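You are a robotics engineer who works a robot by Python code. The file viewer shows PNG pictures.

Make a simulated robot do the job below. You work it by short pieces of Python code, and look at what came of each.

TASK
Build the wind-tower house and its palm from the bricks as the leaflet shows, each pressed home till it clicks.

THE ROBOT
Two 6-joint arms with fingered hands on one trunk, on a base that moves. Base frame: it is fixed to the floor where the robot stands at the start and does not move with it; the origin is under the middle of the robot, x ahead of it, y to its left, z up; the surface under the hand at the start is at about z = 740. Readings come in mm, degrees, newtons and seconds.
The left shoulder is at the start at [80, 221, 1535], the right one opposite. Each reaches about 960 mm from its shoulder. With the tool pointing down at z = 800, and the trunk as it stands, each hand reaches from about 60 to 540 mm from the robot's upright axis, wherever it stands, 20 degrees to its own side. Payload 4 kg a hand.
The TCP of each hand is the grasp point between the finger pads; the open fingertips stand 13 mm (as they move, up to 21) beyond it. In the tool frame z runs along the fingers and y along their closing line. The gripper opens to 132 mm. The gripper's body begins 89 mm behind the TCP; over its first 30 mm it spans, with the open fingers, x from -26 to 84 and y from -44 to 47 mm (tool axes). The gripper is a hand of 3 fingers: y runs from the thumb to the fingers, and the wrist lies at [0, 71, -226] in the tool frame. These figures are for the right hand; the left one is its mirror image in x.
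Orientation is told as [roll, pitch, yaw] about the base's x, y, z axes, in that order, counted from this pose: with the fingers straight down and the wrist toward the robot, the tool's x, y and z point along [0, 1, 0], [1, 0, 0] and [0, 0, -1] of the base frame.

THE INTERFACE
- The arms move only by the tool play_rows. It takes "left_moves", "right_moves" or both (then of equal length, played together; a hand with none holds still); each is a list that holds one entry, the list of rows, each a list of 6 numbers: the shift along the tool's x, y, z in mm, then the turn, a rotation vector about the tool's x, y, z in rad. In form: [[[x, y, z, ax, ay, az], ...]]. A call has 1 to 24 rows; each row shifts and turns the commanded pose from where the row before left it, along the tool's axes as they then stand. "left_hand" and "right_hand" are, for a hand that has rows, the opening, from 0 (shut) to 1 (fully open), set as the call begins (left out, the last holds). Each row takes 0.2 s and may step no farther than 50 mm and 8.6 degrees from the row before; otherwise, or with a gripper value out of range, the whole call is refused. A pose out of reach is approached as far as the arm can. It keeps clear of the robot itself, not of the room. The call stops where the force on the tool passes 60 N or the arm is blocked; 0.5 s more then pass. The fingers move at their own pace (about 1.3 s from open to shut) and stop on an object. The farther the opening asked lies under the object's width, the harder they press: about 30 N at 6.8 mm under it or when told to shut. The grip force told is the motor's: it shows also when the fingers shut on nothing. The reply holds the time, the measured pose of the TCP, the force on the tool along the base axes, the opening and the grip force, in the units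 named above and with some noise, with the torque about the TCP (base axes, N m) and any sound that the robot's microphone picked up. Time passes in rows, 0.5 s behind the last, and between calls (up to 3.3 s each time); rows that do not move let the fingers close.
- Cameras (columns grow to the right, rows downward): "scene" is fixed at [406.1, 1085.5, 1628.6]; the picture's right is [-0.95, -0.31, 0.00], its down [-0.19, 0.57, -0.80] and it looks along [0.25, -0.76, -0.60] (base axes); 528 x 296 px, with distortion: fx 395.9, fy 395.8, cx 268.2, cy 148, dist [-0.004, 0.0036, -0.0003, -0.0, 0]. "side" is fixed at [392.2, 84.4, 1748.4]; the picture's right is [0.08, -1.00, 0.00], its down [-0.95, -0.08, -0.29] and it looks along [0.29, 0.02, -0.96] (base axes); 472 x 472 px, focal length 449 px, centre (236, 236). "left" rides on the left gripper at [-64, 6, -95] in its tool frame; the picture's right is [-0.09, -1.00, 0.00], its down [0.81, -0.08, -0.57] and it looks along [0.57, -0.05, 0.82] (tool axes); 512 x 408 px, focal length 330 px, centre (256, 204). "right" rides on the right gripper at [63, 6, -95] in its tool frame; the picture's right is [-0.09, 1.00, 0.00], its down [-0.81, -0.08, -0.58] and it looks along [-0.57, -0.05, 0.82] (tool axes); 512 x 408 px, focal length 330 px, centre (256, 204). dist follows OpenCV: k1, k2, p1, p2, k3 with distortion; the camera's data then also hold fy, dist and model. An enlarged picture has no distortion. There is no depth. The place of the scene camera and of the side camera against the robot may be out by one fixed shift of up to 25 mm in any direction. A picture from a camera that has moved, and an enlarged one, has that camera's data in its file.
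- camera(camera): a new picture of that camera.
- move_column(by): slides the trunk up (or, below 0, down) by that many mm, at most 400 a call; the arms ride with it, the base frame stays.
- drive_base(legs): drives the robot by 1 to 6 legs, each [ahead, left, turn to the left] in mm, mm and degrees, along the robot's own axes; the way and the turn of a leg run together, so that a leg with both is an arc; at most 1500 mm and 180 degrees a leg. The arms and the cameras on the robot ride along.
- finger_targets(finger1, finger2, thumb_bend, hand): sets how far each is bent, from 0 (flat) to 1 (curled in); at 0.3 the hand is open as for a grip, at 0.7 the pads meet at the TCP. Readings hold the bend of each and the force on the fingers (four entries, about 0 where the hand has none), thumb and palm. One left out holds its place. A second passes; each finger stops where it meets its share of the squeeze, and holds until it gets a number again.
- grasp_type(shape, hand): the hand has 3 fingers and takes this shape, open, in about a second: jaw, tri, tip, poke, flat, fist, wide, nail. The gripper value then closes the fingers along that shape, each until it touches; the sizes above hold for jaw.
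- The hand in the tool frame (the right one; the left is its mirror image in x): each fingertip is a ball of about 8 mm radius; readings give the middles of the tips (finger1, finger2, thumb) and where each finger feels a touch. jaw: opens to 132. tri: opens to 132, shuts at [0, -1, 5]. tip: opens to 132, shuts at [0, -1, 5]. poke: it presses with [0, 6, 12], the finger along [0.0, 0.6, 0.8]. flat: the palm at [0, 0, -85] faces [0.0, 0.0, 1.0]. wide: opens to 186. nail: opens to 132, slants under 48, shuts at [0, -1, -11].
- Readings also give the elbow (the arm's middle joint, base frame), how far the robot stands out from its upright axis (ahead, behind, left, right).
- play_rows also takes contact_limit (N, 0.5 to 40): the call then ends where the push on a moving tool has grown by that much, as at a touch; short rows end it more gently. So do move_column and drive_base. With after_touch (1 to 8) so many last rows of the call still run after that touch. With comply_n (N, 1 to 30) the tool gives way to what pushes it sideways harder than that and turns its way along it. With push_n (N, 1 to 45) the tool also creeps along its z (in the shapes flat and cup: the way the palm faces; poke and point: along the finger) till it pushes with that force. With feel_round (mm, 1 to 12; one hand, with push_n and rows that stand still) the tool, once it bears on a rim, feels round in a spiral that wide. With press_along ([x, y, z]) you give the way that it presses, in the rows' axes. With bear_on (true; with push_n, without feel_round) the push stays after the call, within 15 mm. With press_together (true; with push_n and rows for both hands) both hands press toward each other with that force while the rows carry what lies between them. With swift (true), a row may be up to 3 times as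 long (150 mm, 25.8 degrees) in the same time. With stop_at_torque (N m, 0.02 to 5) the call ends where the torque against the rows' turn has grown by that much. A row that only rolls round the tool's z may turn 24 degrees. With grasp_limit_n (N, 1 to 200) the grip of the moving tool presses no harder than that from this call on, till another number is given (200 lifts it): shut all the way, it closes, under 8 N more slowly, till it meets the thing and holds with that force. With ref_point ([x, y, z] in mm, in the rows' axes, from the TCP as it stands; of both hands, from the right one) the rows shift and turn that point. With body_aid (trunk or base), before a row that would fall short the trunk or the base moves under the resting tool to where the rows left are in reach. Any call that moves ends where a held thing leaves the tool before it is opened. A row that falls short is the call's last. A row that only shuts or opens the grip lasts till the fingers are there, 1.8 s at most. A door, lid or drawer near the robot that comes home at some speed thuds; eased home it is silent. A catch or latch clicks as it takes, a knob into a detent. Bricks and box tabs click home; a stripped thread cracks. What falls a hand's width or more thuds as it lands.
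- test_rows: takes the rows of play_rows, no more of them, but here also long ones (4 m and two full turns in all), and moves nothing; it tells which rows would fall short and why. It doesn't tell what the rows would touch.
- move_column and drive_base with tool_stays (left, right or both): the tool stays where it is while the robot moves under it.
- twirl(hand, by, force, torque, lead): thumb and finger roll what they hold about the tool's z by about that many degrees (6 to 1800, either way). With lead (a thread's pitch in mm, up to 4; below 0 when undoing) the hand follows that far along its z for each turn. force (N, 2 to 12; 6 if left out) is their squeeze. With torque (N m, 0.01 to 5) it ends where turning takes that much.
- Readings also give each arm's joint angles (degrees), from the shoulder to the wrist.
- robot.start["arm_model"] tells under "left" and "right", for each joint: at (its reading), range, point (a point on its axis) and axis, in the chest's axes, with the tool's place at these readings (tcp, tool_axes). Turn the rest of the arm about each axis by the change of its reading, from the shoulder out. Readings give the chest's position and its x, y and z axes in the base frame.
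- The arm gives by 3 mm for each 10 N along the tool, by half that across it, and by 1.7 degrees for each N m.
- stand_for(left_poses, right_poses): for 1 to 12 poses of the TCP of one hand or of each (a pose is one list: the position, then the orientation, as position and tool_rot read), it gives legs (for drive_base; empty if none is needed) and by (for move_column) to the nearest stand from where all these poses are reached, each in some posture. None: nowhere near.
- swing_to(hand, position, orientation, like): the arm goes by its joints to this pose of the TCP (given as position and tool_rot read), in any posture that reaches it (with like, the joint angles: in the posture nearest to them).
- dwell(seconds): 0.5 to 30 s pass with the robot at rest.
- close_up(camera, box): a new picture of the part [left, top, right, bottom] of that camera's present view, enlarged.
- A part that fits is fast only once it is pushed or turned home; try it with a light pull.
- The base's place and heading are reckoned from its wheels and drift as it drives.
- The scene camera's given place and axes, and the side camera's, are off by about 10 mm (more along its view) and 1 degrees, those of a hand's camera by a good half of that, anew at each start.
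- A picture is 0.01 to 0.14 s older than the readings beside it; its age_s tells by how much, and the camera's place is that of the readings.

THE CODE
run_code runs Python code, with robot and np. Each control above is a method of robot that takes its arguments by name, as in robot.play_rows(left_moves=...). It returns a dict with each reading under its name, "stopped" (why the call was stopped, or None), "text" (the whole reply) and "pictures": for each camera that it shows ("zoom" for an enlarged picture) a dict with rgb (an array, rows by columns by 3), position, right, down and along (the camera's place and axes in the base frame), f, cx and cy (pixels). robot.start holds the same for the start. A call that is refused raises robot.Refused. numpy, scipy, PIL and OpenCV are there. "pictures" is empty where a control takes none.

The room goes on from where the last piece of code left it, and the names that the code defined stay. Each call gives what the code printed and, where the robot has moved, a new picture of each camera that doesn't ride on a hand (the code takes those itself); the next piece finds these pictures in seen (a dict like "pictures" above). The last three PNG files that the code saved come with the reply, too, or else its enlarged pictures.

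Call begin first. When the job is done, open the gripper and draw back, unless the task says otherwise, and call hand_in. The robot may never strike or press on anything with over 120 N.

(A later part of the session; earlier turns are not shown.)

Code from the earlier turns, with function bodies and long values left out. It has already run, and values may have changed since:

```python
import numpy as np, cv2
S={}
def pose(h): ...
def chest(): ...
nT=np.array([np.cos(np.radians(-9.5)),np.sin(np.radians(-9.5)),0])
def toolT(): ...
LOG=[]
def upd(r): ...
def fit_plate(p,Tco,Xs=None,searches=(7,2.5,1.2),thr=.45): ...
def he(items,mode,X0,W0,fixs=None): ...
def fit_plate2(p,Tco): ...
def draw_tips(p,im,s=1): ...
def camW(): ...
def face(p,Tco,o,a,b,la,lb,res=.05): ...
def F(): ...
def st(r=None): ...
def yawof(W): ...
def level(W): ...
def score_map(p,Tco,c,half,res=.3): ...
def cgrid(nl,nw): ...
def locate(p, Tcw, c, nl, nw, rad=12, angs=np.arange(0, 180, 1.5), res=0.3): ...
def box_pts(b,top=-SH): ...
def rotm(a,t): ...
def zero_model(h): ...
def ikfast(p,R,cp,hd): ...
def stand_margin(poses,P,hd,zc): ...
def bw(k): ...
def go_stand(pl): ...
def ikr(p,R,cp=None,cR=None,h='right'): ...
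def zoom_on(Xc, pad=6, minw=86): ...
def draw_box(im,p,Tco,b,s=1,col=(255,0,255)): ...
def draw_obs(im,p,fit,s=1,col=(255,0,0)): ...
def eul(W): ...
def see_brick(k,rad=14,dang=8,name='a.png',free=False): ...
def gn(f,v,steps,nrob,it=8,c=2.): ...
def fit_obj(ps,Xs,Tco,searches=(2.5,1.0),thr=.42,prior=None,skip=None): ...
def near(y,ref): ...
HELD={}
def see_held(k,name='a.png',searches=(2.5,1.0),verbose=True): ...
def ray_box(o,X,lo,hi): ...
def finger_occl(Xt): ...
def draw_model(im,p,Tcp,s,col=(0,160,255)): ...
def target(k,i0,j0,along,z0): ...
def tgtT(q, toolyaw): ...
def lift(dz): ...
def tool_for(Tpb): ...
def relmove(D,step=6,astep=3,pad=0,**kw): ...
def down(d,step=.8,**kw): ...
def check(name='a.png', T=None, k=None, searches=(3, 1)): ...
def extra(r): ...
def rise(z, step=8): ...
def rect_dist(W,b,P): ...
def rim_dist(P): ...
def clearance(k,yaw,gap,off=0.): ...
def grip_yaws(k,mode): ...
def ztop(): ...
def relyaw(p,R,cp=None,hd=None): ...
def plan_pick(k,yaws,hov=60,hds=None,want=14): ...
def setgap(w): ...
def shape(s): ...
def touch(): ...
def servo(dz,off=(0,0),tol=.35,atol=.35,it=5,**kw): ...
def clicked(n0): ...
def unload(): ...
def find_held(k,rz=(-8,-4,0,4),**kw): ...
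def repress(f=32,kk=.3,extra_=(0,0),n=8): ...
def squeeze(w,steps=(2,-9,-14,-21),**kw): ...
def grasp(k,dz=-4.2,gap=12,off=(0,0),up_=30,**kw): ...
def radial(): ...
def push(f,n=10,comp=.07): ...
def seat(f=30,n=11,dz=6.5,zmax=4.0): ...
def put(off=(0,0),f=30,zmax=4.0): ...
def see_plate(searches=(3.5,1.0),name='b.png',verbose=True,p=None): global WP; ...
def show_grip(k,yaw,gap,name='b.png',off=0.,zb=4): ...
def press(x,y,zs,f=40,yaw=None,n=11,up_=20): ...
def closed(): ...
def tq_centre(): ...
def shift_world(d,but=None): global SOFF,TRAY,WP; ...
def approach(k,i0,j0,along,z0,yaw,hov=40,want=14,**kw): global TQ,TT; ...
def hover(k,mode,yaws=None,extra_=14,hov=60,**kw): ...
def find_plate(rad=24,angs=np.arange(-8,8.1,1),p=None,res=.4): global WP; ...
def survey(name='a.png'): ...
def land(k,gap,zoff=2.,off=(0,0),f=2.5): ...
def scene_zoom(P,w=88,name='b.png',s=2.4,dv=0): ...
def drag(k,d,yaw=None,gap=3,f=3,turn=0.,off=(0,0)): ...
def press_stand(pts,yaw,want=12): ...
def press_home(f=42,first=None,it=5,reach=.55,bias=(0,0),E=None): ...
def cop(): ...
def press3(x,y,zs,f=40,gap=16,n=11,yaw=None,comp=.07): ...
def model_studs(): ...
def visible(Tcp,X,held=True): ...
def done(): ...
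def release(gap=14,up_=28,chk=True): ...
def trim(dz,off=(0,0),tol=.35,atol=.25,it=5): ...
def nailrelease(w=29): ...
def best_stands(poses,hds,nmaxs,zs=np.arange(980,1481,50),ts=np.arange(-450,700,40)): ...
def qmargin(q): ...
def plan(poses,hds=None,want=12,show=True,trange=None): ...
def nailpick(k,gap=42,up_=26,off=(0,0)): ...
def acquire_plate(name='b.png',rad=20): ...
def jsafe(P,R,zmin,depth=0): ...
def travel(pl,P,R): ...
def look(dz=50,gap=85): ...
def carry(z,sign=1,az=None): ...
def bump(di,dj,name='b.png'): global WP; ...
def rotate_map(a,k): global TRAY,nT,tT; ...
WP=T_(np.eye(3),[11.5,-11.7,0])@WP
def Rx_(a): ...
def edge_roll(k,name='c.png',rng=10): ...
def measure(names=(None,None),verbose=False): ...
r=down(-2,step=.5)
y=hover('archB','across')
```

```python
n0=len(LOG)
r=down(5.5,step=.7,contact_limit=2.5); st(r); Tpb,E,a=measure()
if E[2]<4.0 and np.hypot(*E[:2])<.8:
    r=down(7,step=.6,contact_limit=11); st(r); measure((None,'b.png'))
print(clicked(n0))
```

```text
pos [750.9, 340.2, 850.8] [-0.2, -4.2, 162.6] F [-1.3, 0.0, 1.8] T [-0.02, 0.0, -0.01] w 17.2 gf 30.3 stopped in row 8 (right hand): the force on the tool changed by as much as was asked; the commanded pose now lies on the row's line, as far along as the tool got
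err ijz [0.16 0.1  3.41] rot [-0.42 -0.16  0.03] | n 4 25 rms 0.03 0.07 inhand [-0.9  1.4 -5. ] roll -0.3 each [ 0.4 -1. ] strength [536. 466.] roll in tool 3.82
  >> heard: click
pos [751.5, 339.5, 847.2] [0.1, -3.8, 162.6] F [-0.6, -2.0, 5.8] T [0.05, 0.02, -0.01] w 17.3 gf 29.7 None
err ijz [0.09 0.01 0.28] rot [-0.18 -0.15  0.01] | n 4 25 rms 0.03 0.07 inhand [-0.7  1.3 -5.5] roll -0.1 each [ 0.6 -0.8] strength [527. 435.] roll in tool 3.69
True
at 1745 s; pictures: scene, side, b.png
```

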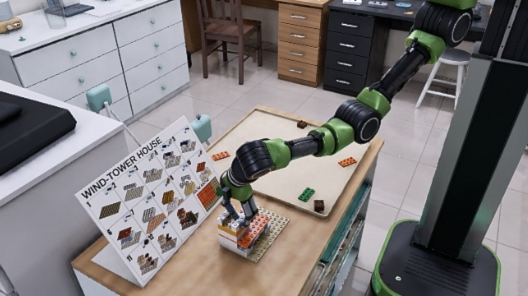

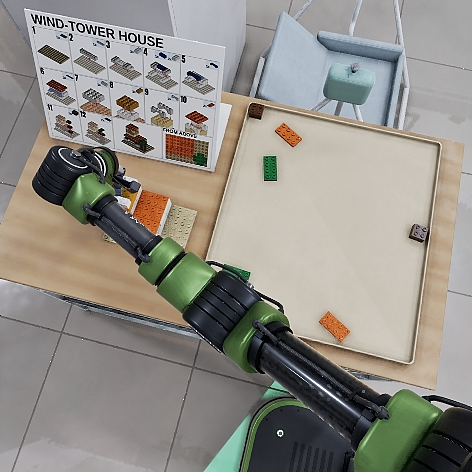

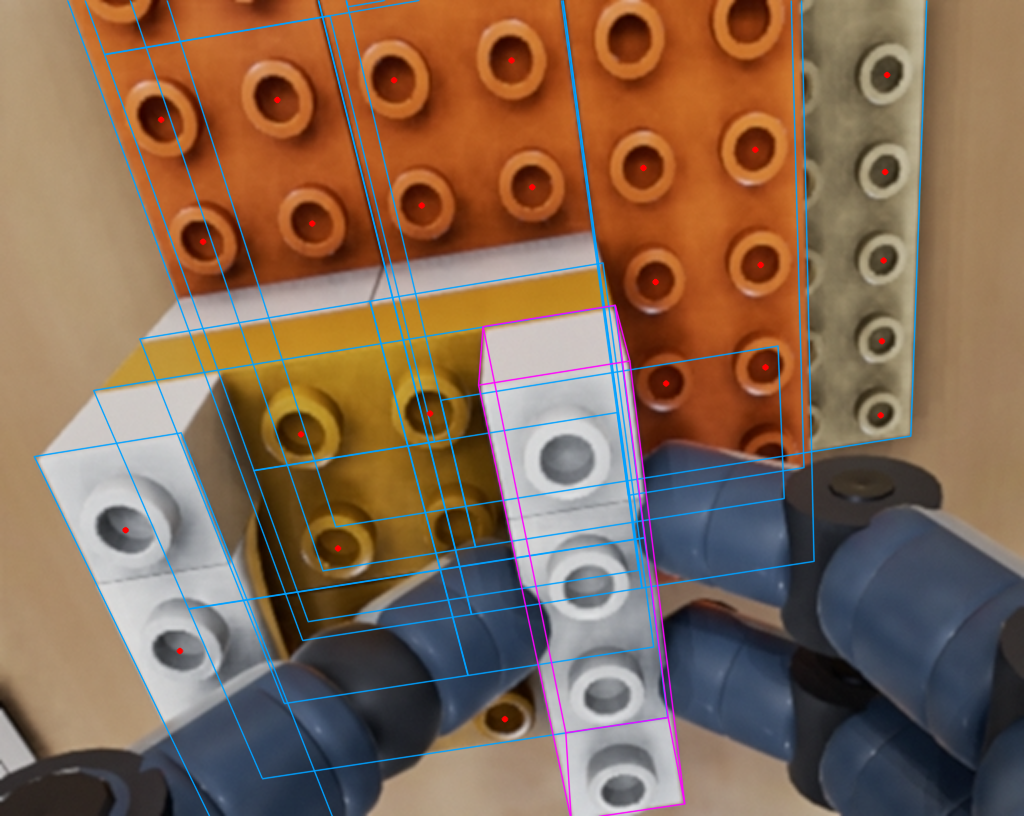

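```python
r=down(1.2,step=.4,contact_limit=4); r=down(-3,step=.6); st(r)
release(gap=9,up_=32); done()
y=hover('or4A','across',yaws=[138]); print(y,clearance('or4A',y,44))
```

```text
pos [751.5, 339.5, 847.1] [0.1, -3.8, 162.6] F [1.5, -1.1, 6.1] T [0.0, 0.03, 0.02] w 17.2 gf 30.4 None
CHECK archB ijz [0.08 0.02 0.16] rot [ 0.   -0.03  0.  ] | n 4 34 rms 0.01 0.09 plate [687.7 389.5 750.4] -104.03
placed ['w8', 'w4', 'w6', 'w5', 'blue', 'w3', 'barch', 'or8C', 'or8B', 'or8A', 'w1', 'w2', 'yelA', 'yelB', 'archA', 'archB']
 yaw 138 margin 18.9 n 111 t -170 hd 78.1 zc 1180
pos [979.2, -35.3, 813.9] [-0.2, 0.0, 137.8] F [0.7, 0.1, 0.5] T [0.05, -0.01, 0.01] w 86.3 gf 0.0 
or4A seen [973.6 -40.5 754.3] [ 0.01 -0.01 46.44] n 8 rms 0.014 score 0.73
drift [-6.1 -2.7 -0.6] SOFF [-14.2 -45.8   0. ]
138 (25.22056835068976, 'rim')
at 1767 s; pictures: scene, side, a.png
```

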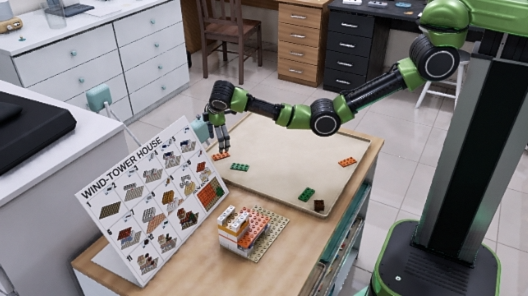

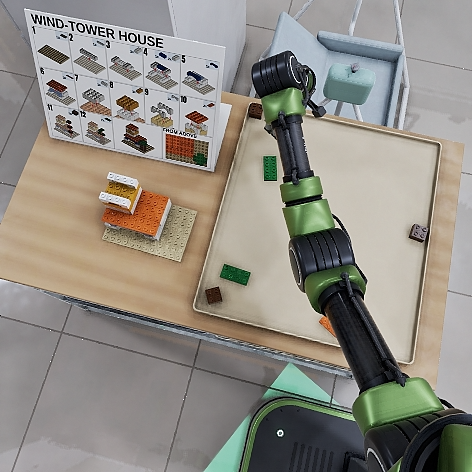

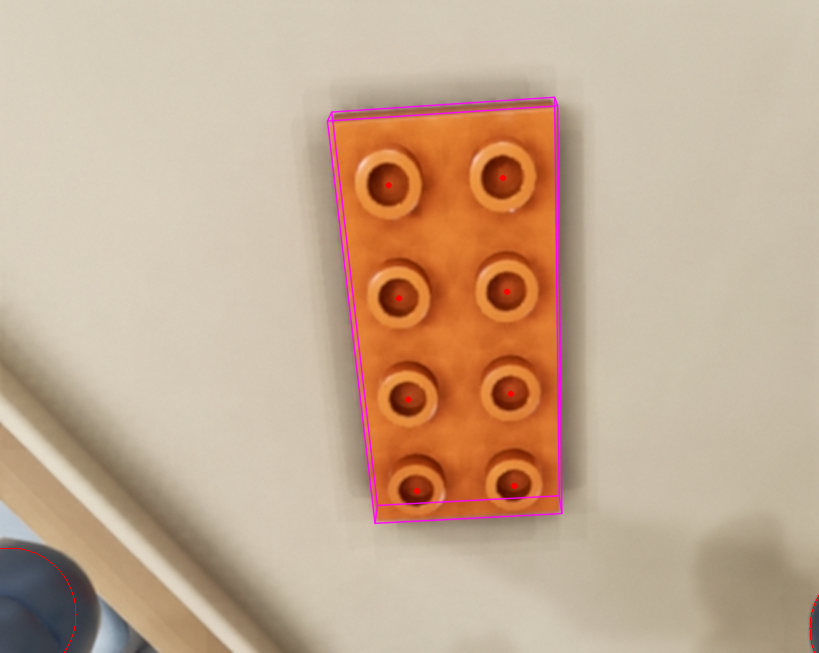

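```python
print([(k,S[k]) for k in S if 'elbow' in k], chest()[0])
nailpick('or4A',gap=42)
```

```text
[('left_elbow', [-113.7, 1.8, 812.2]), ('right_elbow', [599.8, -80.4, 961.8])] [  73.  -189.8 1180. ]
or4A seen [973.6 -40.4 755. ] [ 0.02 -0.08 46.47] n 8 rms 0.027 score 0.72
or4A seen [973.8 -40.5 755.9] [ 0.04 -0.13 46.46] n 8 rms 0.039 score 0.71
or4A seen [973.1 -41.4 755.3] [ 0.08 -0.02 46.61] n 8 rms 0.042 score 0.71
pos [973.4, -41.2, 744.6] [0.4, 0.4, 136.8] F [0.3, 0.0, 1.8] T [-0.02, -0.04, -0.02] w 41.6 gf 0.1 stopped in row 11 (right hand): the force on the tool changed by as much as was asked; the commanded pose now lies on the row's line, as far along as the tool got
or4A seen [973.1 -41.  756.3] [ 0.05 -0.02 46.57] n 8 rms 0.053 score 0.70
landed [  0.1   0.3 -11.7] [[11.8, 29.3, -10.9], [-11.7, 28.0, -11.7], [-0.1, -30.3, -12.0]] [0.0, 0.0, 0.0, 0.1, 2.1, 0.1]
pos [972.9, -39.6, 743.8] [0.2, 0.3, 136.8] F [0.7, 0.7, 2.7] T [0.02, 0.01, 0.0] w 26.2 gf 5.3 None
or4A held: in tool [  0.46  -0.79 -11.61] world [973.1 -40.4 755.4] [ 0.14 -0.18 47.12] n 8 rms 0.046 sd [0.05 0.01 0.07 0.09 0.07 0.02]
pos [972.6, -41.0, 767.2] [0.2, 0.2, 136.8] F [0.0, -0.2, 0.4] T [0.01, -0.01, 0.01] w 22.3 gf 4.9 None
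[[12.3, 18.9, -11.4], [-13.1, 18.6, -11.1], [-0.5, -20.3, -11.9]] [1.7, 1.6, 0.0, 0.0, 3.3, 0.1] [[9.7, 15.0, -3.7], [-12.8, 13.9, -4.0], [0.9, -17.6, -3.0]]
or4A held: in tool [ 0.44 -2.1  -7.47] world [973.8 -42.7 774.7] [ 0.88 -0.48 47.09] n 7 rms 0.052 sd [0.05 0.01 0.08 0.1  0.07 0.02]
at 1783 s; pictures: scene, side, a.png
```

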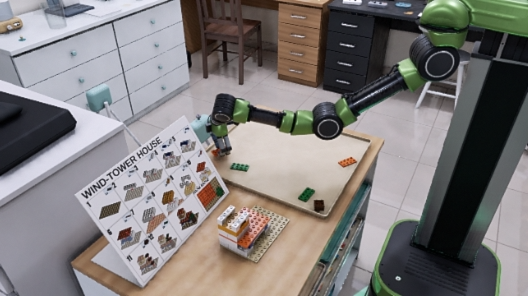

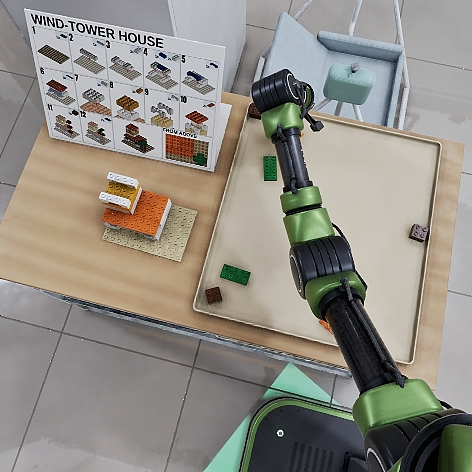

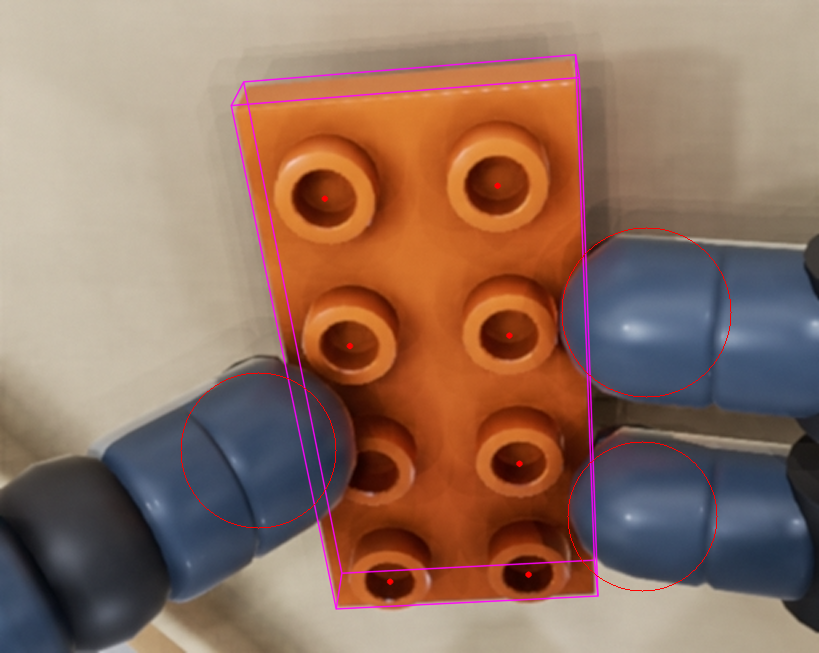

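```python
for i in range(2):
    upd(robot.dwell(seconds=2)); see_held('or4A',name=None); st(); print(S['right_finger forces'],touch())
scene_zoom(pose('right')[0])
```

```text
or4A held: in tool [ 0.43 -2.1  -7.47] world [973.7 -42.7 774.6] [ 0.79 -0.27 47.1 ] n 7 rms 0.073 sd [0.05 0.01 0.07 0.1  0.07 0.02]
pos [972.5, -41.0, 767.1] [0.4, 0.3, 136.8] F [-1.1, 0.2, 0.9] T [-0.01, 0.01, -0.01] w 22.3 gf 5.0 
[1.7, 1.5, 0.0, 0.0, 3.3, 0.0] [[10.6, 13.7, -4.2], [-11.4, 13.3, -3.5], [0.6, -17.8, -3.0]]
or4A held: in tool [ 0.36 -1.79 -7.41] world [973.6 -42.4 774.6] [ 0.11  0.44 47.13] n 7 rms 0.087 sd [0.05 0.01 0.08 0.1  0.07 0.02]
pos [972.5, -41.0, 767.2] [0.4, 0.3, 136.8] F [0.7, -0.8, -0.2] T [-0.01, 0.02, 0.0] w 22.3 gf 4.8 
[2.1, 1.7, 0.0, 0.0, 3.8, 0.0] [[11.5, 13.6, -3.1], [-12.2, 14.5, -3.2], [0.9, -17.7, -3.8]]
at 1787 s; pictures: scene, side, b.png
```

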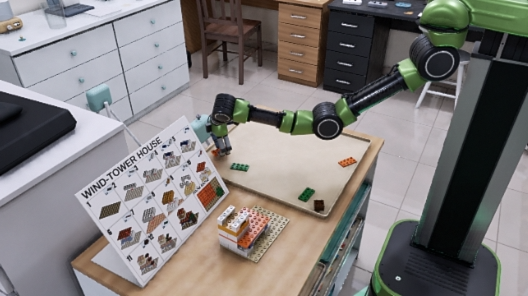

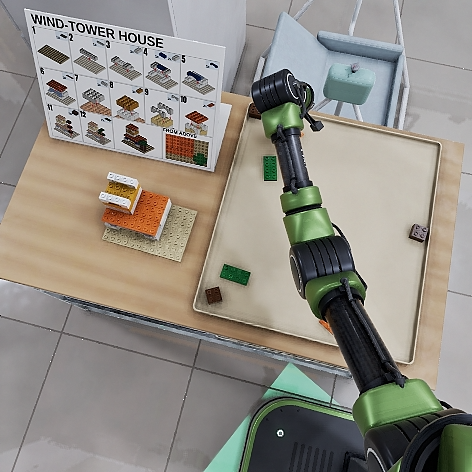

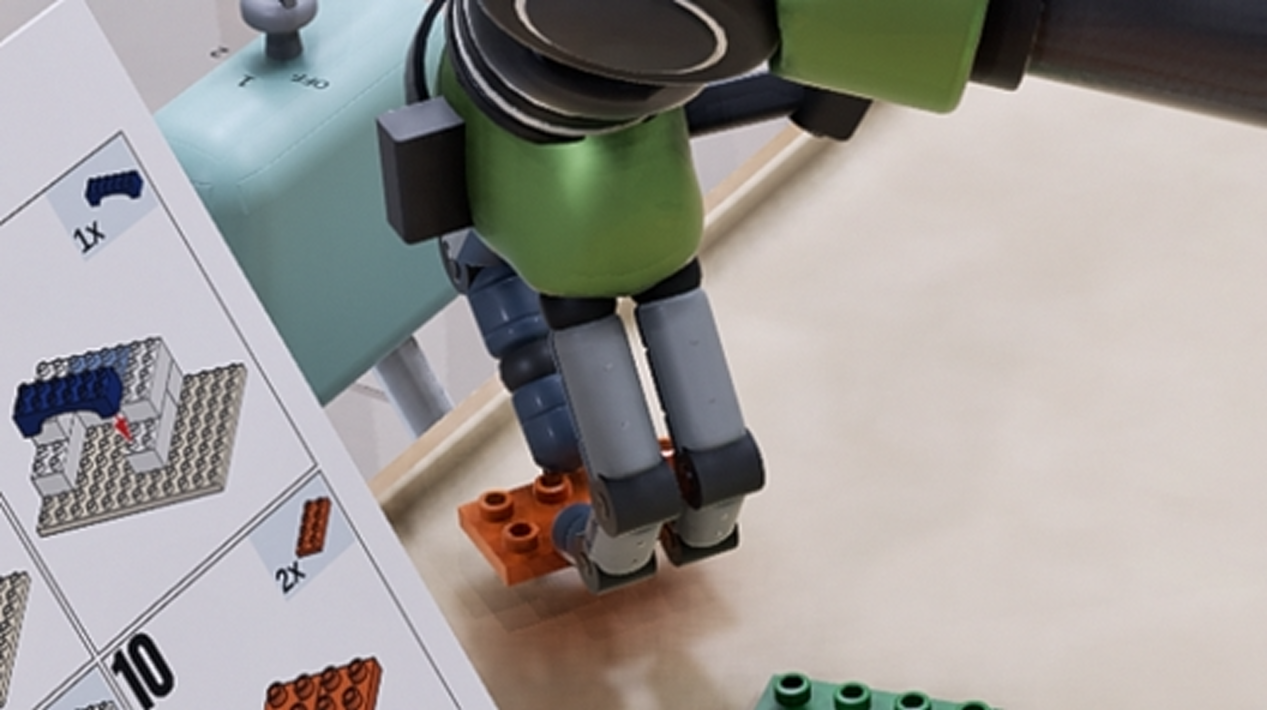

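```python
see_held('or4A',name=None)
approach('or4A',2,4,'j',102.4,yawof(WP)+180)
measure(); print(S['right_elbow'])
```

```text
or4A held: in tool [ 0.38 -1.78 -7.43] world [973.5 -42.4 774.6] [ 0.11  0.41 47.14] n 8 rms 0.084 sd [0.05 0.01 0.07 0.1  0.07 0.02]
plan margin 14.4 n -43 t 390 hd 78.1 zc 1480 | now n 111 t -170 zc 1179
pos [764.6, 320.0, 890.3] [-0.2, 0.1, 76.0] F [0.2, -0.6, -0.4] T [0.01, -0.01, 0.01] w 22.0 gf 5.3 None
or4A held: in tool [ 0.24 -2.   -7.08] world [763.9 318.1 897.4] [  1.4   -0.21 -13.75] n 8 rms 0.057 sd [0.05 0.01 0.08 0.1  0.07 0.02]
find_plate 0.568828 (np.float64(-1.0), np.float64(-6.0), np.float64(5.2))
plate [689.3 391.6 749.8] [  -0.07    0.14 -104.61] n 45 / 47 rms 0.067 sd [0.02 0.02 0.06 0.02 0.01 0.01]
plate shift [ 6.6  4.4 -0.5]
err ijz [ 3.95 -5.49 38.95] rot [0.24 1.27 0.85] | n 8 45 rms 0.05 0.07 inhand [ 0.2 -2.  -7. ] 
[437.7, 416.4, 1142.3]
at 1811 s; pictures: scene, side, b.png
```

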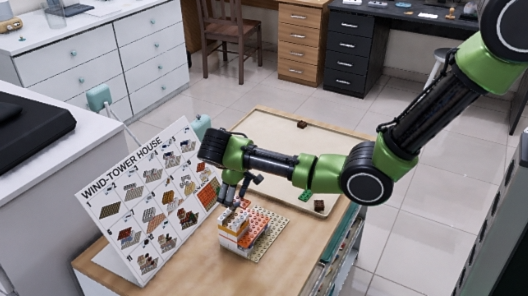

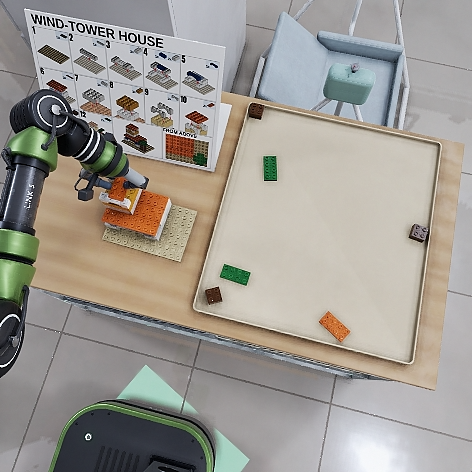

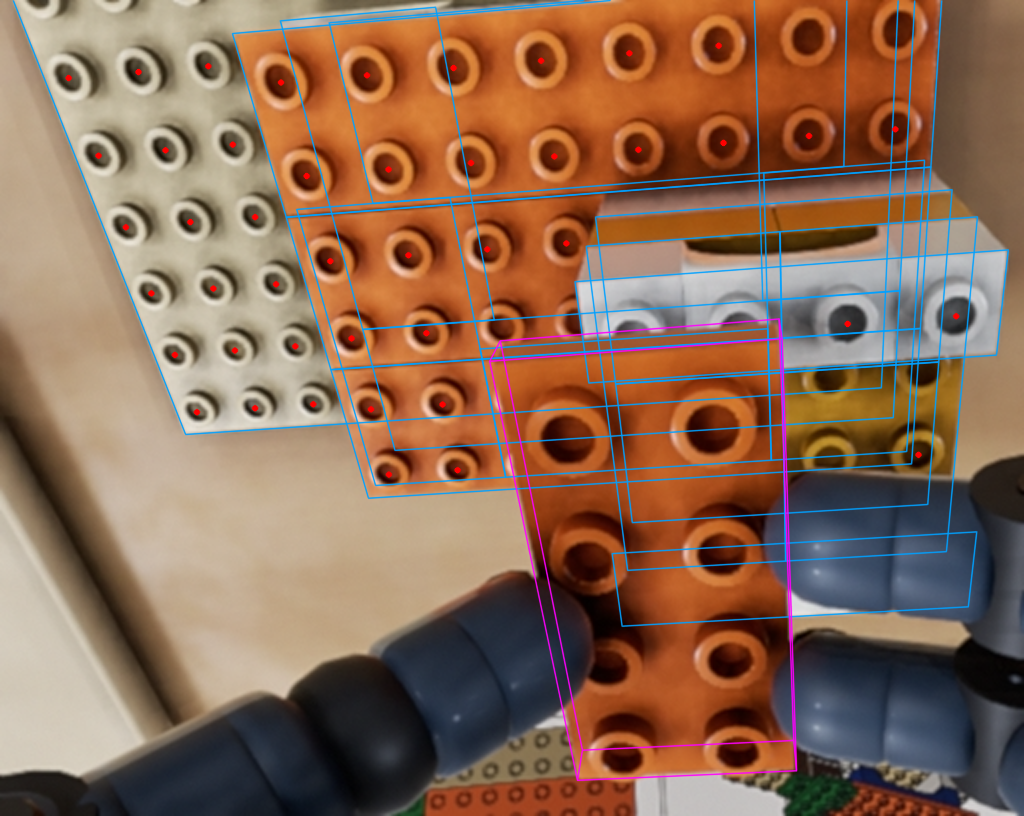

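```python
servo(20,tol=1,it=2); servo(6.5,tol=.4,atol=.3,it=7)
r=down(5.5,step=.6,contact_limit=1.5); st(r); Tpb,E,a=measure((None,'b.png'))
```

```text
err ijz [ 3.94 -5.49 38.95] rot [0.25 1.28 0.84] | n 8 45 rms 0.06 0.06 inhand [ 0.2 -2.  -7. ] 
err ijz [ 0.39  0.51 20.41] rot [-0.42 -0.13  0.1 ] | n 8 35 rms 0.05 0.06 inhand [ 0.2 -2.  -7.1] 
err ijz [ 0.38  0.49 20.37] rot [-0.42 -0.14  0.09] | n 8 35 rms 0.06 0.06 inhand [ 0.2 -2.  -7.1] 
err ijz [-0.46 -0.62  7.72] rot [-0.    0.06 -0.42] | n 8 38 rms 0.06 0.07 inhand [ 0.3 -2.  -7.1] 
err ijz [-0.29 -0.15  6.64] rot [-0.05  0.05  0.02] | n 8 38 rms 0.06 0.07 inhand [ 0.2 -2.  -7.1] 
pos [770.9, 323.2, 855.4] [0.1, 1.4, 75.2] F [-1.2, -0.2, 0.0] T [-0.02, -0.01, 0.0] w 21.3 gf 4.3 stopped in row 7 (right hand): the force on the tool changed by as much as was asked; the commanded pose now lies on the row's line, as far along as the tool got
err ijz [-0.55 -0.04  3.55] rot [ 0.18 -2.42  0.03] | n 8 38 rms 0.08 0.07 inhand [ 0.2 -1.  -6.7]
at 1816 s; pictures: scene, side, b.png
```

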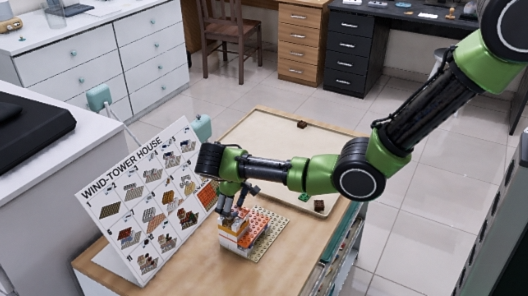

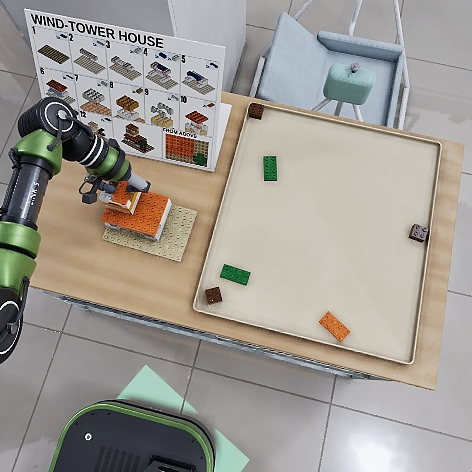

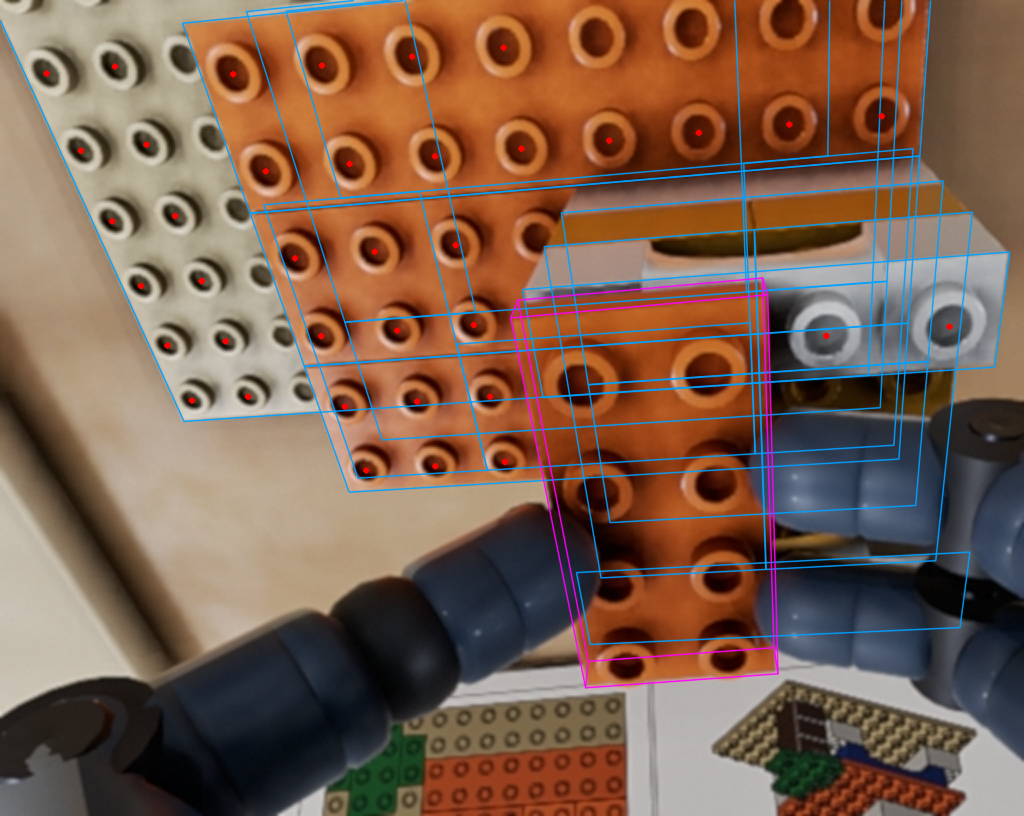

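```python
nailrelease(w=29)
```

```text
pos [771.3, 322.7, 855.4] [0.1, 1.4, 75.3] F [0.2, 0.1, 0.6] T [0.0, 0.02, -0.03] w 29.3 gf 0.1 None
pos [770.2, 322.5, 863.0] [0.1, 1.5, 75.2] F [0.4, -0.2, -0.3] T [0.03, 0.0, -0.02] w 29.0 gf 0.1 None
CHECK or4A ijz [-0.47 -0.04  3.78] rot [-0.14 -2.46  0.  ] | n 8 47 rms 0.05 0.07 plate [689.2 391.2 749.2] -104.69
at 1823 s; pictures: scene, side, a.png
```

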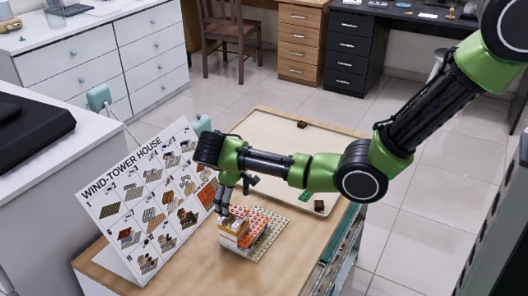

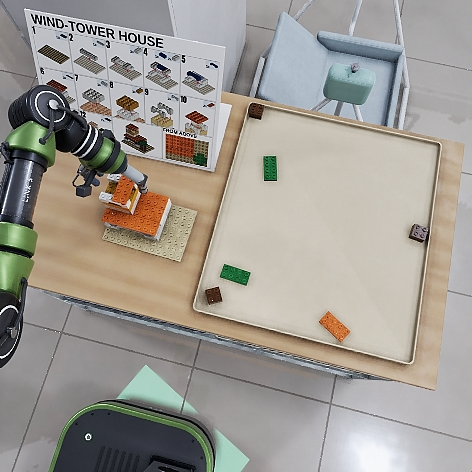

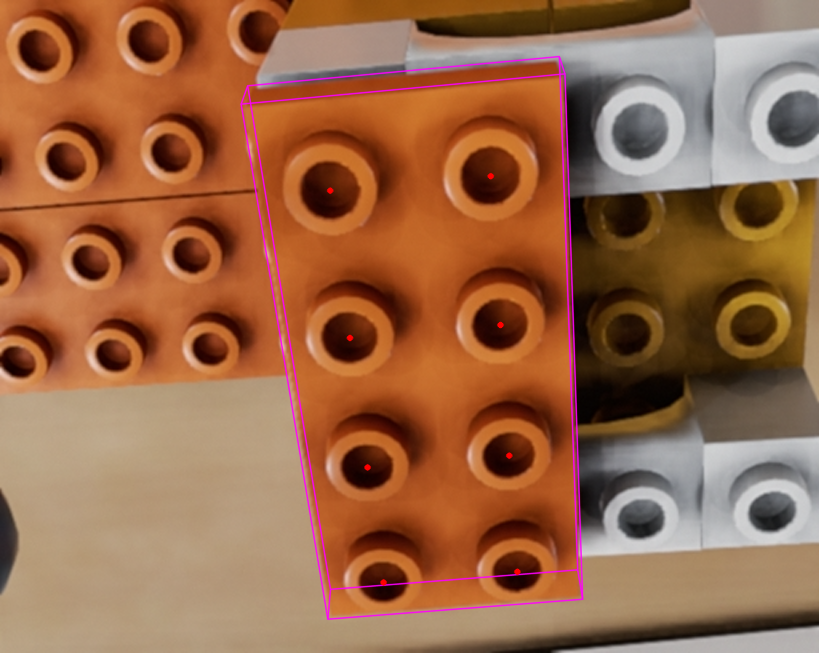

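```python
x,y,z=tq_centre(); yw=yawof(WP)+270
press_stand([(x,y,z)],yw); setgap(85); acquire_plate(name='b.png',rad=12)
```

```text
plan margin 12.9 n 13 t 230 hd 77.9 zc 1480 | now n -48 t 399 zc 1480
find_plate 0.59164965 (np.float64(0.0), np.float64(3.2), np.float64(-0.8))
plate [687.8 387.9 749.5] [   0.08   -0.12 -104.77] n 26 / 27 rms 0.079 sd [0.02 0.02 0.04 0.01 0.02 0.01]
plate shift [-1.6 -3.4  0.3]
find_plate 0.61883426 (np.float64(0.0), np.float64(-0.4), np.float64(0.0))
plate [687.8 387.9 749.5] [   0.08   -0.13 -104.78] n 26 / 27 rms 0.078 sd [0.02 0.02 0.04 0.01 0.02 0.01]
plate shift [-0. -0.  0.]
at 1833 s; pictures: scene, side, b.png
```

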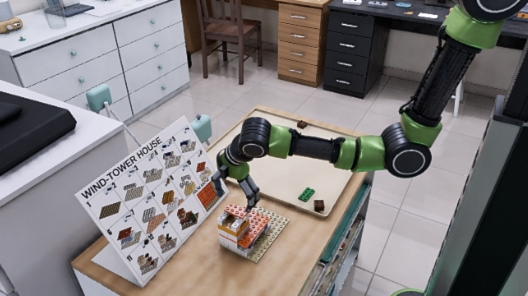

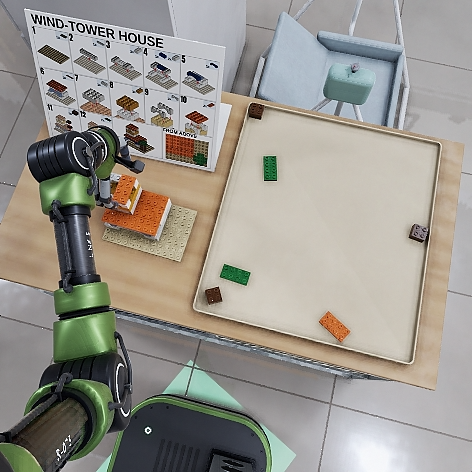

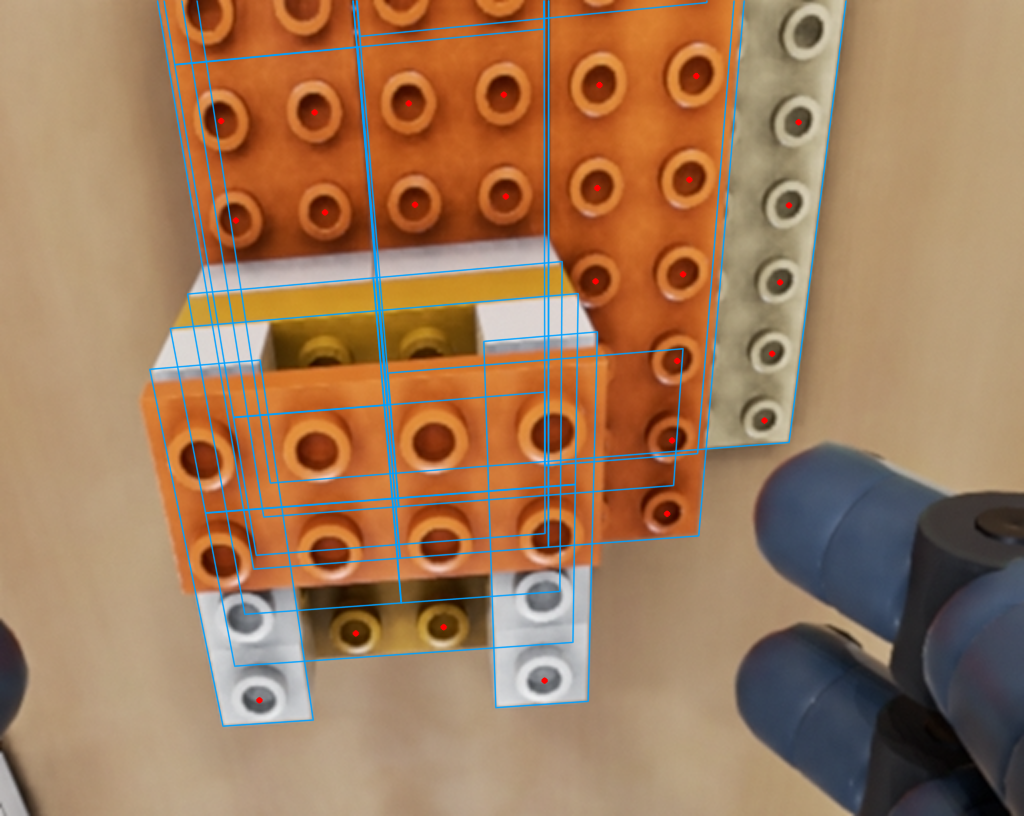

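```python
h=press3(x,y+2,z+3.5,19,gap=16,yaw=yawof(WP)+270); print(h); look()
```

```text
>> heard: click
press 48 98 z 875.2 -> 870.8 F [-5.1, -0.1, 19.2] CoP ij [-3.  -3.4] [[12.2, 14.6, 5.2], [-11.8, 14.7, 4.5], [-0.1, -15.7, 3.1]] None
['heard: click']
find_plate 0.62778205 (np.float64(-1.0), np.float64(-0.4), np.float64(3.2))
CHECK or4A ijz [ 0.    0.07 -0.12] rot [-0.06  0.3   0.  ] | n 8 31 rms 0.02 0.07 plate [692.9 388.8 749.8] -105.83
at 1846 s; pictures: scene, side, a.png
```

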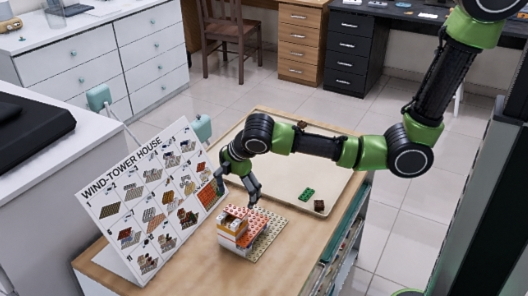

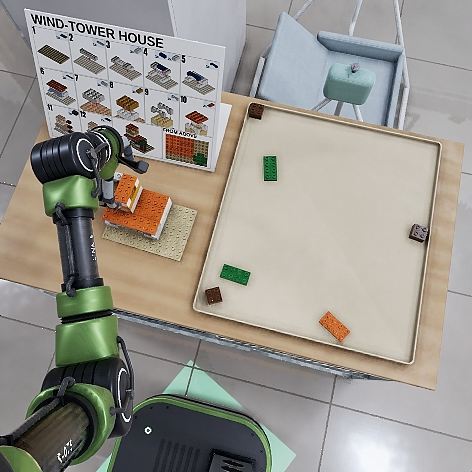

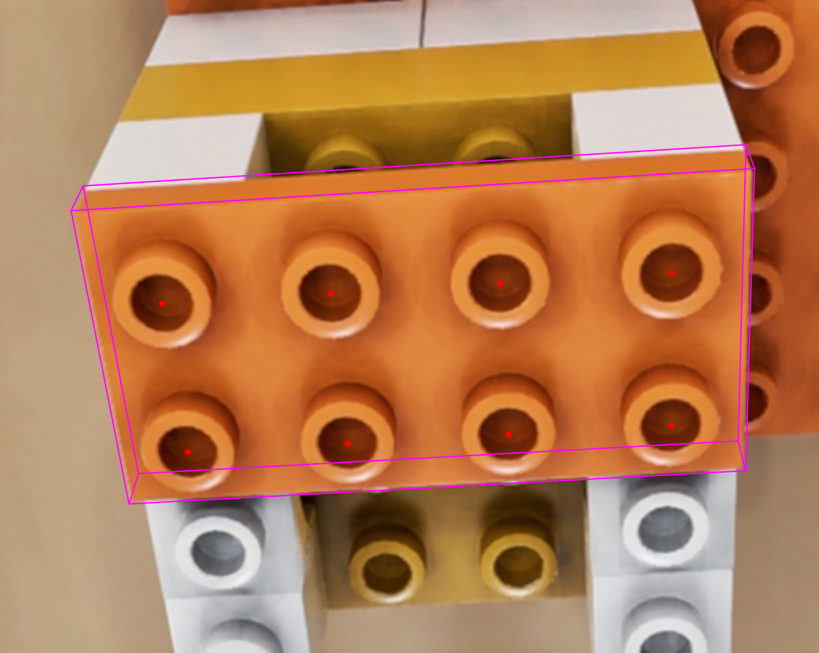

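```python
done()
y=hover('or4B','across',yaws=[138])
drag('or4B',(nT*85)[:2],yaw=y,turn=0)
see_brick('or4B',rad=26,dang=14)
print([(round(yy),clearance('or4B',yy,44)) for yy in grip_yaws('or4B','across')])
```

```text
placed ['w8', 'w4', 'w6', 'w5', 'blue', 'w3', 'barch', 'or8C', 'or8B', 'or8A', 'w1', 'w2', 'yelA', 'yelB', 'archA', 'archB', 'or4A']
 yaw 138 margin 17.4 n -38 t -370 hd 77.4 zc 1480
pos [511.6, -151.0, 813.3] [-0.2, 0.0, 138.1] F [0.7, -0.3, 0.9] T [-0.03, -0.02, 0.01] w 85.7 gf 0.2 
or4B seen [ 503.1 -147.8  753.9] [ 0.05 -0.04 47.3 ] n 8 rms 0.020 score 0.69
drift [-8.6  2.7 -1. ] SOFF [-17.7 -42.1   0. ]
pos [503.9, -149.1, 768.9] [-0.2, -0.1, 138.2] F [-0.3, 0.2, 0.7] T [0.0, -0.03, 0.02] w 2.3 gf 0.1 stopped in row 10 (right hand): the force on the tool changed by as much as was asked; the commanded pose now lies on the row's line, as far along as the tool got
pos [586.6, -168.2, 766.5] [-0.2, -0.1, 138.2] F [-1.1, -0.7, 3.4] T [0.04, 0.03, 0.01] w 2.3 gf 0.2 None
or4B seen [ 582.5 -154.2  754.8] [ 0.03 -0.03 48.06] n 6 rms 0.028 score 0.50
or4B seen [ 571.8 -166.1  754.8] [ 0.05  0.01 48.06] n 8 rms 0.024 score 0.71
[(-42, (71.17694086479392, 'rim')), (138, (64.92356857396463, 'rim'))]
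at 1873 s; pictures: scene, side, a.png
```

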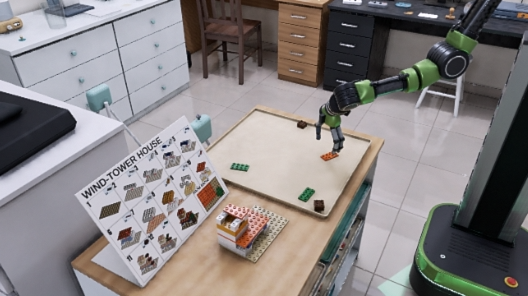

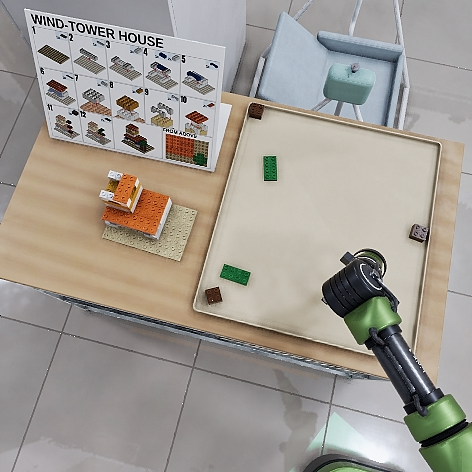

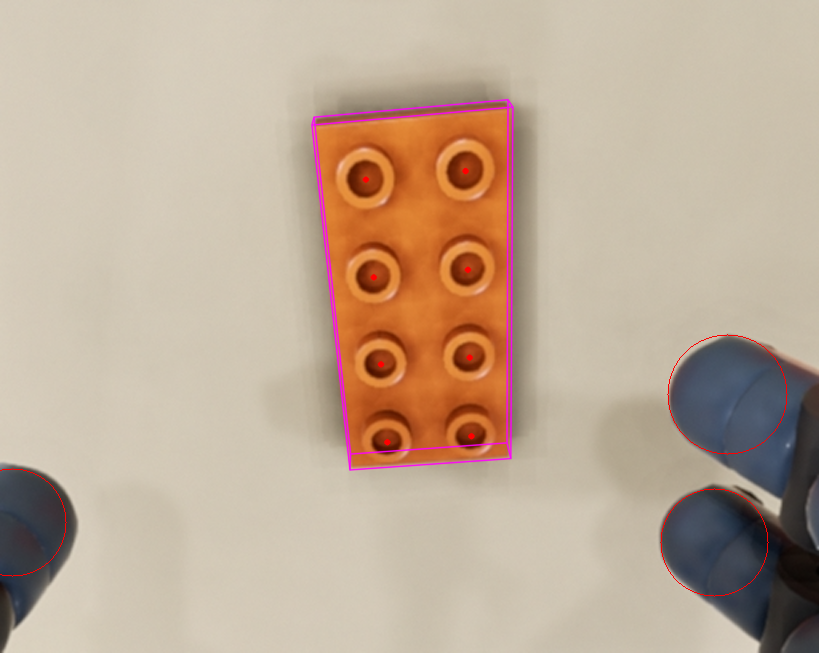

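```python
HELD.update(mode='across',w=32,yaw=138)
nailpick('or4B',gap=42)
upd(robot.dwell(seconds=2)); see_held('or4B'); st(); print(S['right_finger forces'],touch())
```

```text
or4B seen [ 572.5 -167.1  756. ] [ 0.05 -0.   47.93] n 8 rms 0.024 score 0.69
or4B seen [ 573.4 -168.9  754.8] [ 0.1  -0.   47.92] n 8 rms 0.039 score 0.69
pos [574.2, -167.4, 743.6] [0.0, -0.1, 137.9] F [-0.3, -0.2, 2.6] T [-0.04, -0.05, -0.04] w 41.7 gf 0.0 stopped in row 11 (right hand): the force on the tool changed by as much as was asked; the commanded pose now lies on the row's line, as far along as the tool got
or4B seen [ 573.2 -167.4  754.9] [ 0.11 -0.04 47.76] n 8 rms 0.043 score 0.69
landed [  0.7   0.7 -11.3] [[11.7, 29.2, -10.5], [-11.7, 28.7, -11.2], [-0.5, -29.6, -11.6]] [0.0, 0.0, 0.0, 0.0, 2.4, 0.0]
pos [572.4, -166.4, 744.2] [0.0, -0.2, 138.0] F [-0.4, 0.0, 2.2] T [-0.03, -0.02, -0.01] w 26.8 gf 5.3 None
or4B held: in tool [  0.24  -0.92 -11.61] world [ 573.  -167.2  755.8] [ 0.14 -0.04 47.76] n 8 rms 0.051 sd [0.05 0.01 0.07 0.09 0.06 0.02]
pos [573.4, -166.3, 767.5] [0.1, -0.4, 138.1] F [-0.2, 1.2, -0.1] T [-0.01, 0.01, 0.01] w 22.4 gf 4.9 None
[[11.8, 19.1, -11.2], [-11.8, 20.1, -10.9], [0.2, -20.1, -12.7]] [1.3, 2.0, 0.0, 0.0, 3.4, 0.0] [[12.0, 14.1, -4.5], [-10.7, 13.9, -4.0], [0.0, -17.7, -2.7]]
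or4B held: in tool [-0.05 -2.14 -8.28] world [ 575.1 -167.7  775.8] [ 3.12  0.04 48.23] n 8 rms 0.059 sd [0.05 0.01 0.07 0.09 0.07 0.02]
or4B held: in tool [-0.08 -2.2  -8.21] world [ 575.3 -167.5  775.9] [ 3.26  0.03 48.22] n 7 rms 0.052 sd [0.05 0.01 0.07 0.09 0.07 0.02]
pos [573.6, -166.1, 767.7] [0.1, -0.4, 138.1] F [0.4, -0.3, 0.3] T [-0.02, 0.0, -0.01] w 22.4 gf 5.1 
[1.3, 2.1, 0.0, 0.0, 3.5, 0.0] [[12.3, 14.2, -4.5], [-10.9, 14.3, -3.8], [-0.3, -17.8, -3.4]]
at 1889 s; pictures: scene, side, a.png
```

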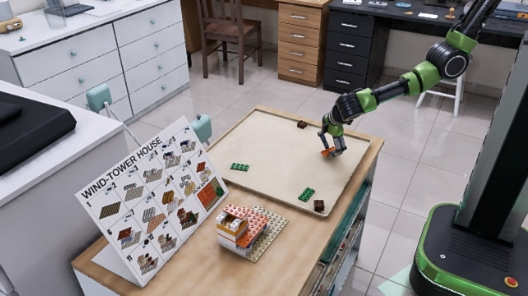

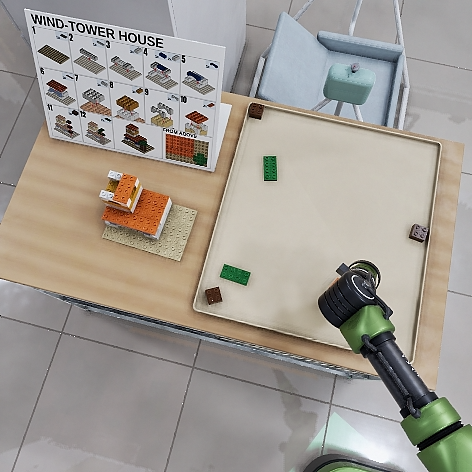

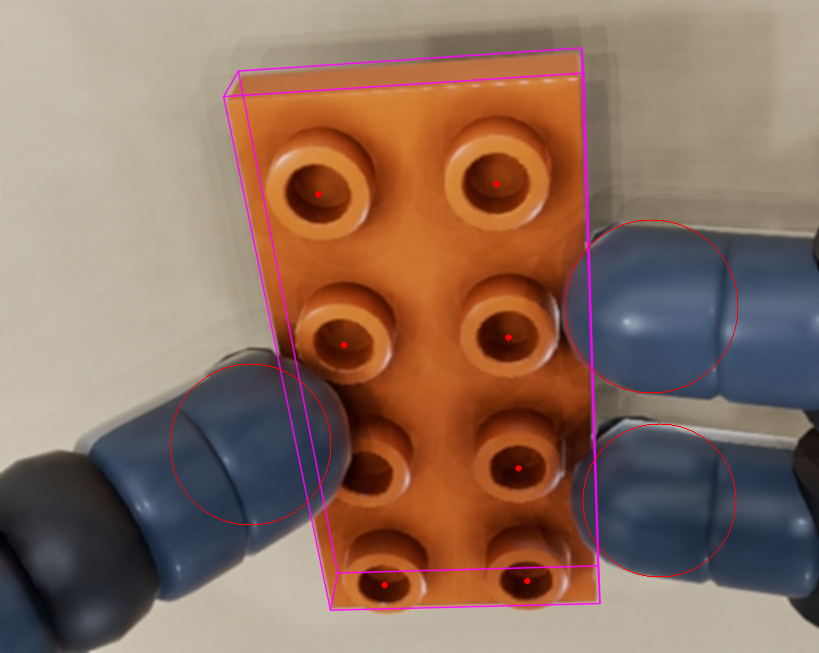

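```python
approach('or4B',0,4,'j',102.4,yawof(WP)+180)
measure(); print(S['right_elbow'])
```

```text
plan margin 13.6 n -47 t 430 hd 76.3 zc 1481 | now n -47 t -376 zc 1481
pos [771.2, 351.8, 888.0] [-0.1, 2.9, 73.6] F [0.4, 1.1, 0.1] T [-0.01, 0.04, 0.02] w 21.9 gf 5.0 None
or4B held: in tool [-0.23 -2.43 -8.01] world [770.8 349.8 896.1] [  0.2  -0.4 -16.3] n 8 rms 0.063 sd [0.05 0.01 0.07 0.1  0.07 0.02]
find_plate 0.56559587 (np.float64(-1.0), np.float64(8.4), np.float64(10.8))
plate [693.8 380.8 749.1] [  -0.03    0.05 -106.44] n 45 / 47 rms 0.051 sd [0.02 0.02 0.04 0.01 0.01 0.01]
plate shift [  8.3 -11.2  -0.7]
err ijz [ -8.25 -13.38  38.3 ] rot [0.44 0.15 0.15] | n 8 45 rms 0.05 0.07 inhand [-0.2 -2.4 -8. ] 
[451.8, 453.1, 1148.9]
at 1903 s; pictures: scene, side, b.png
```

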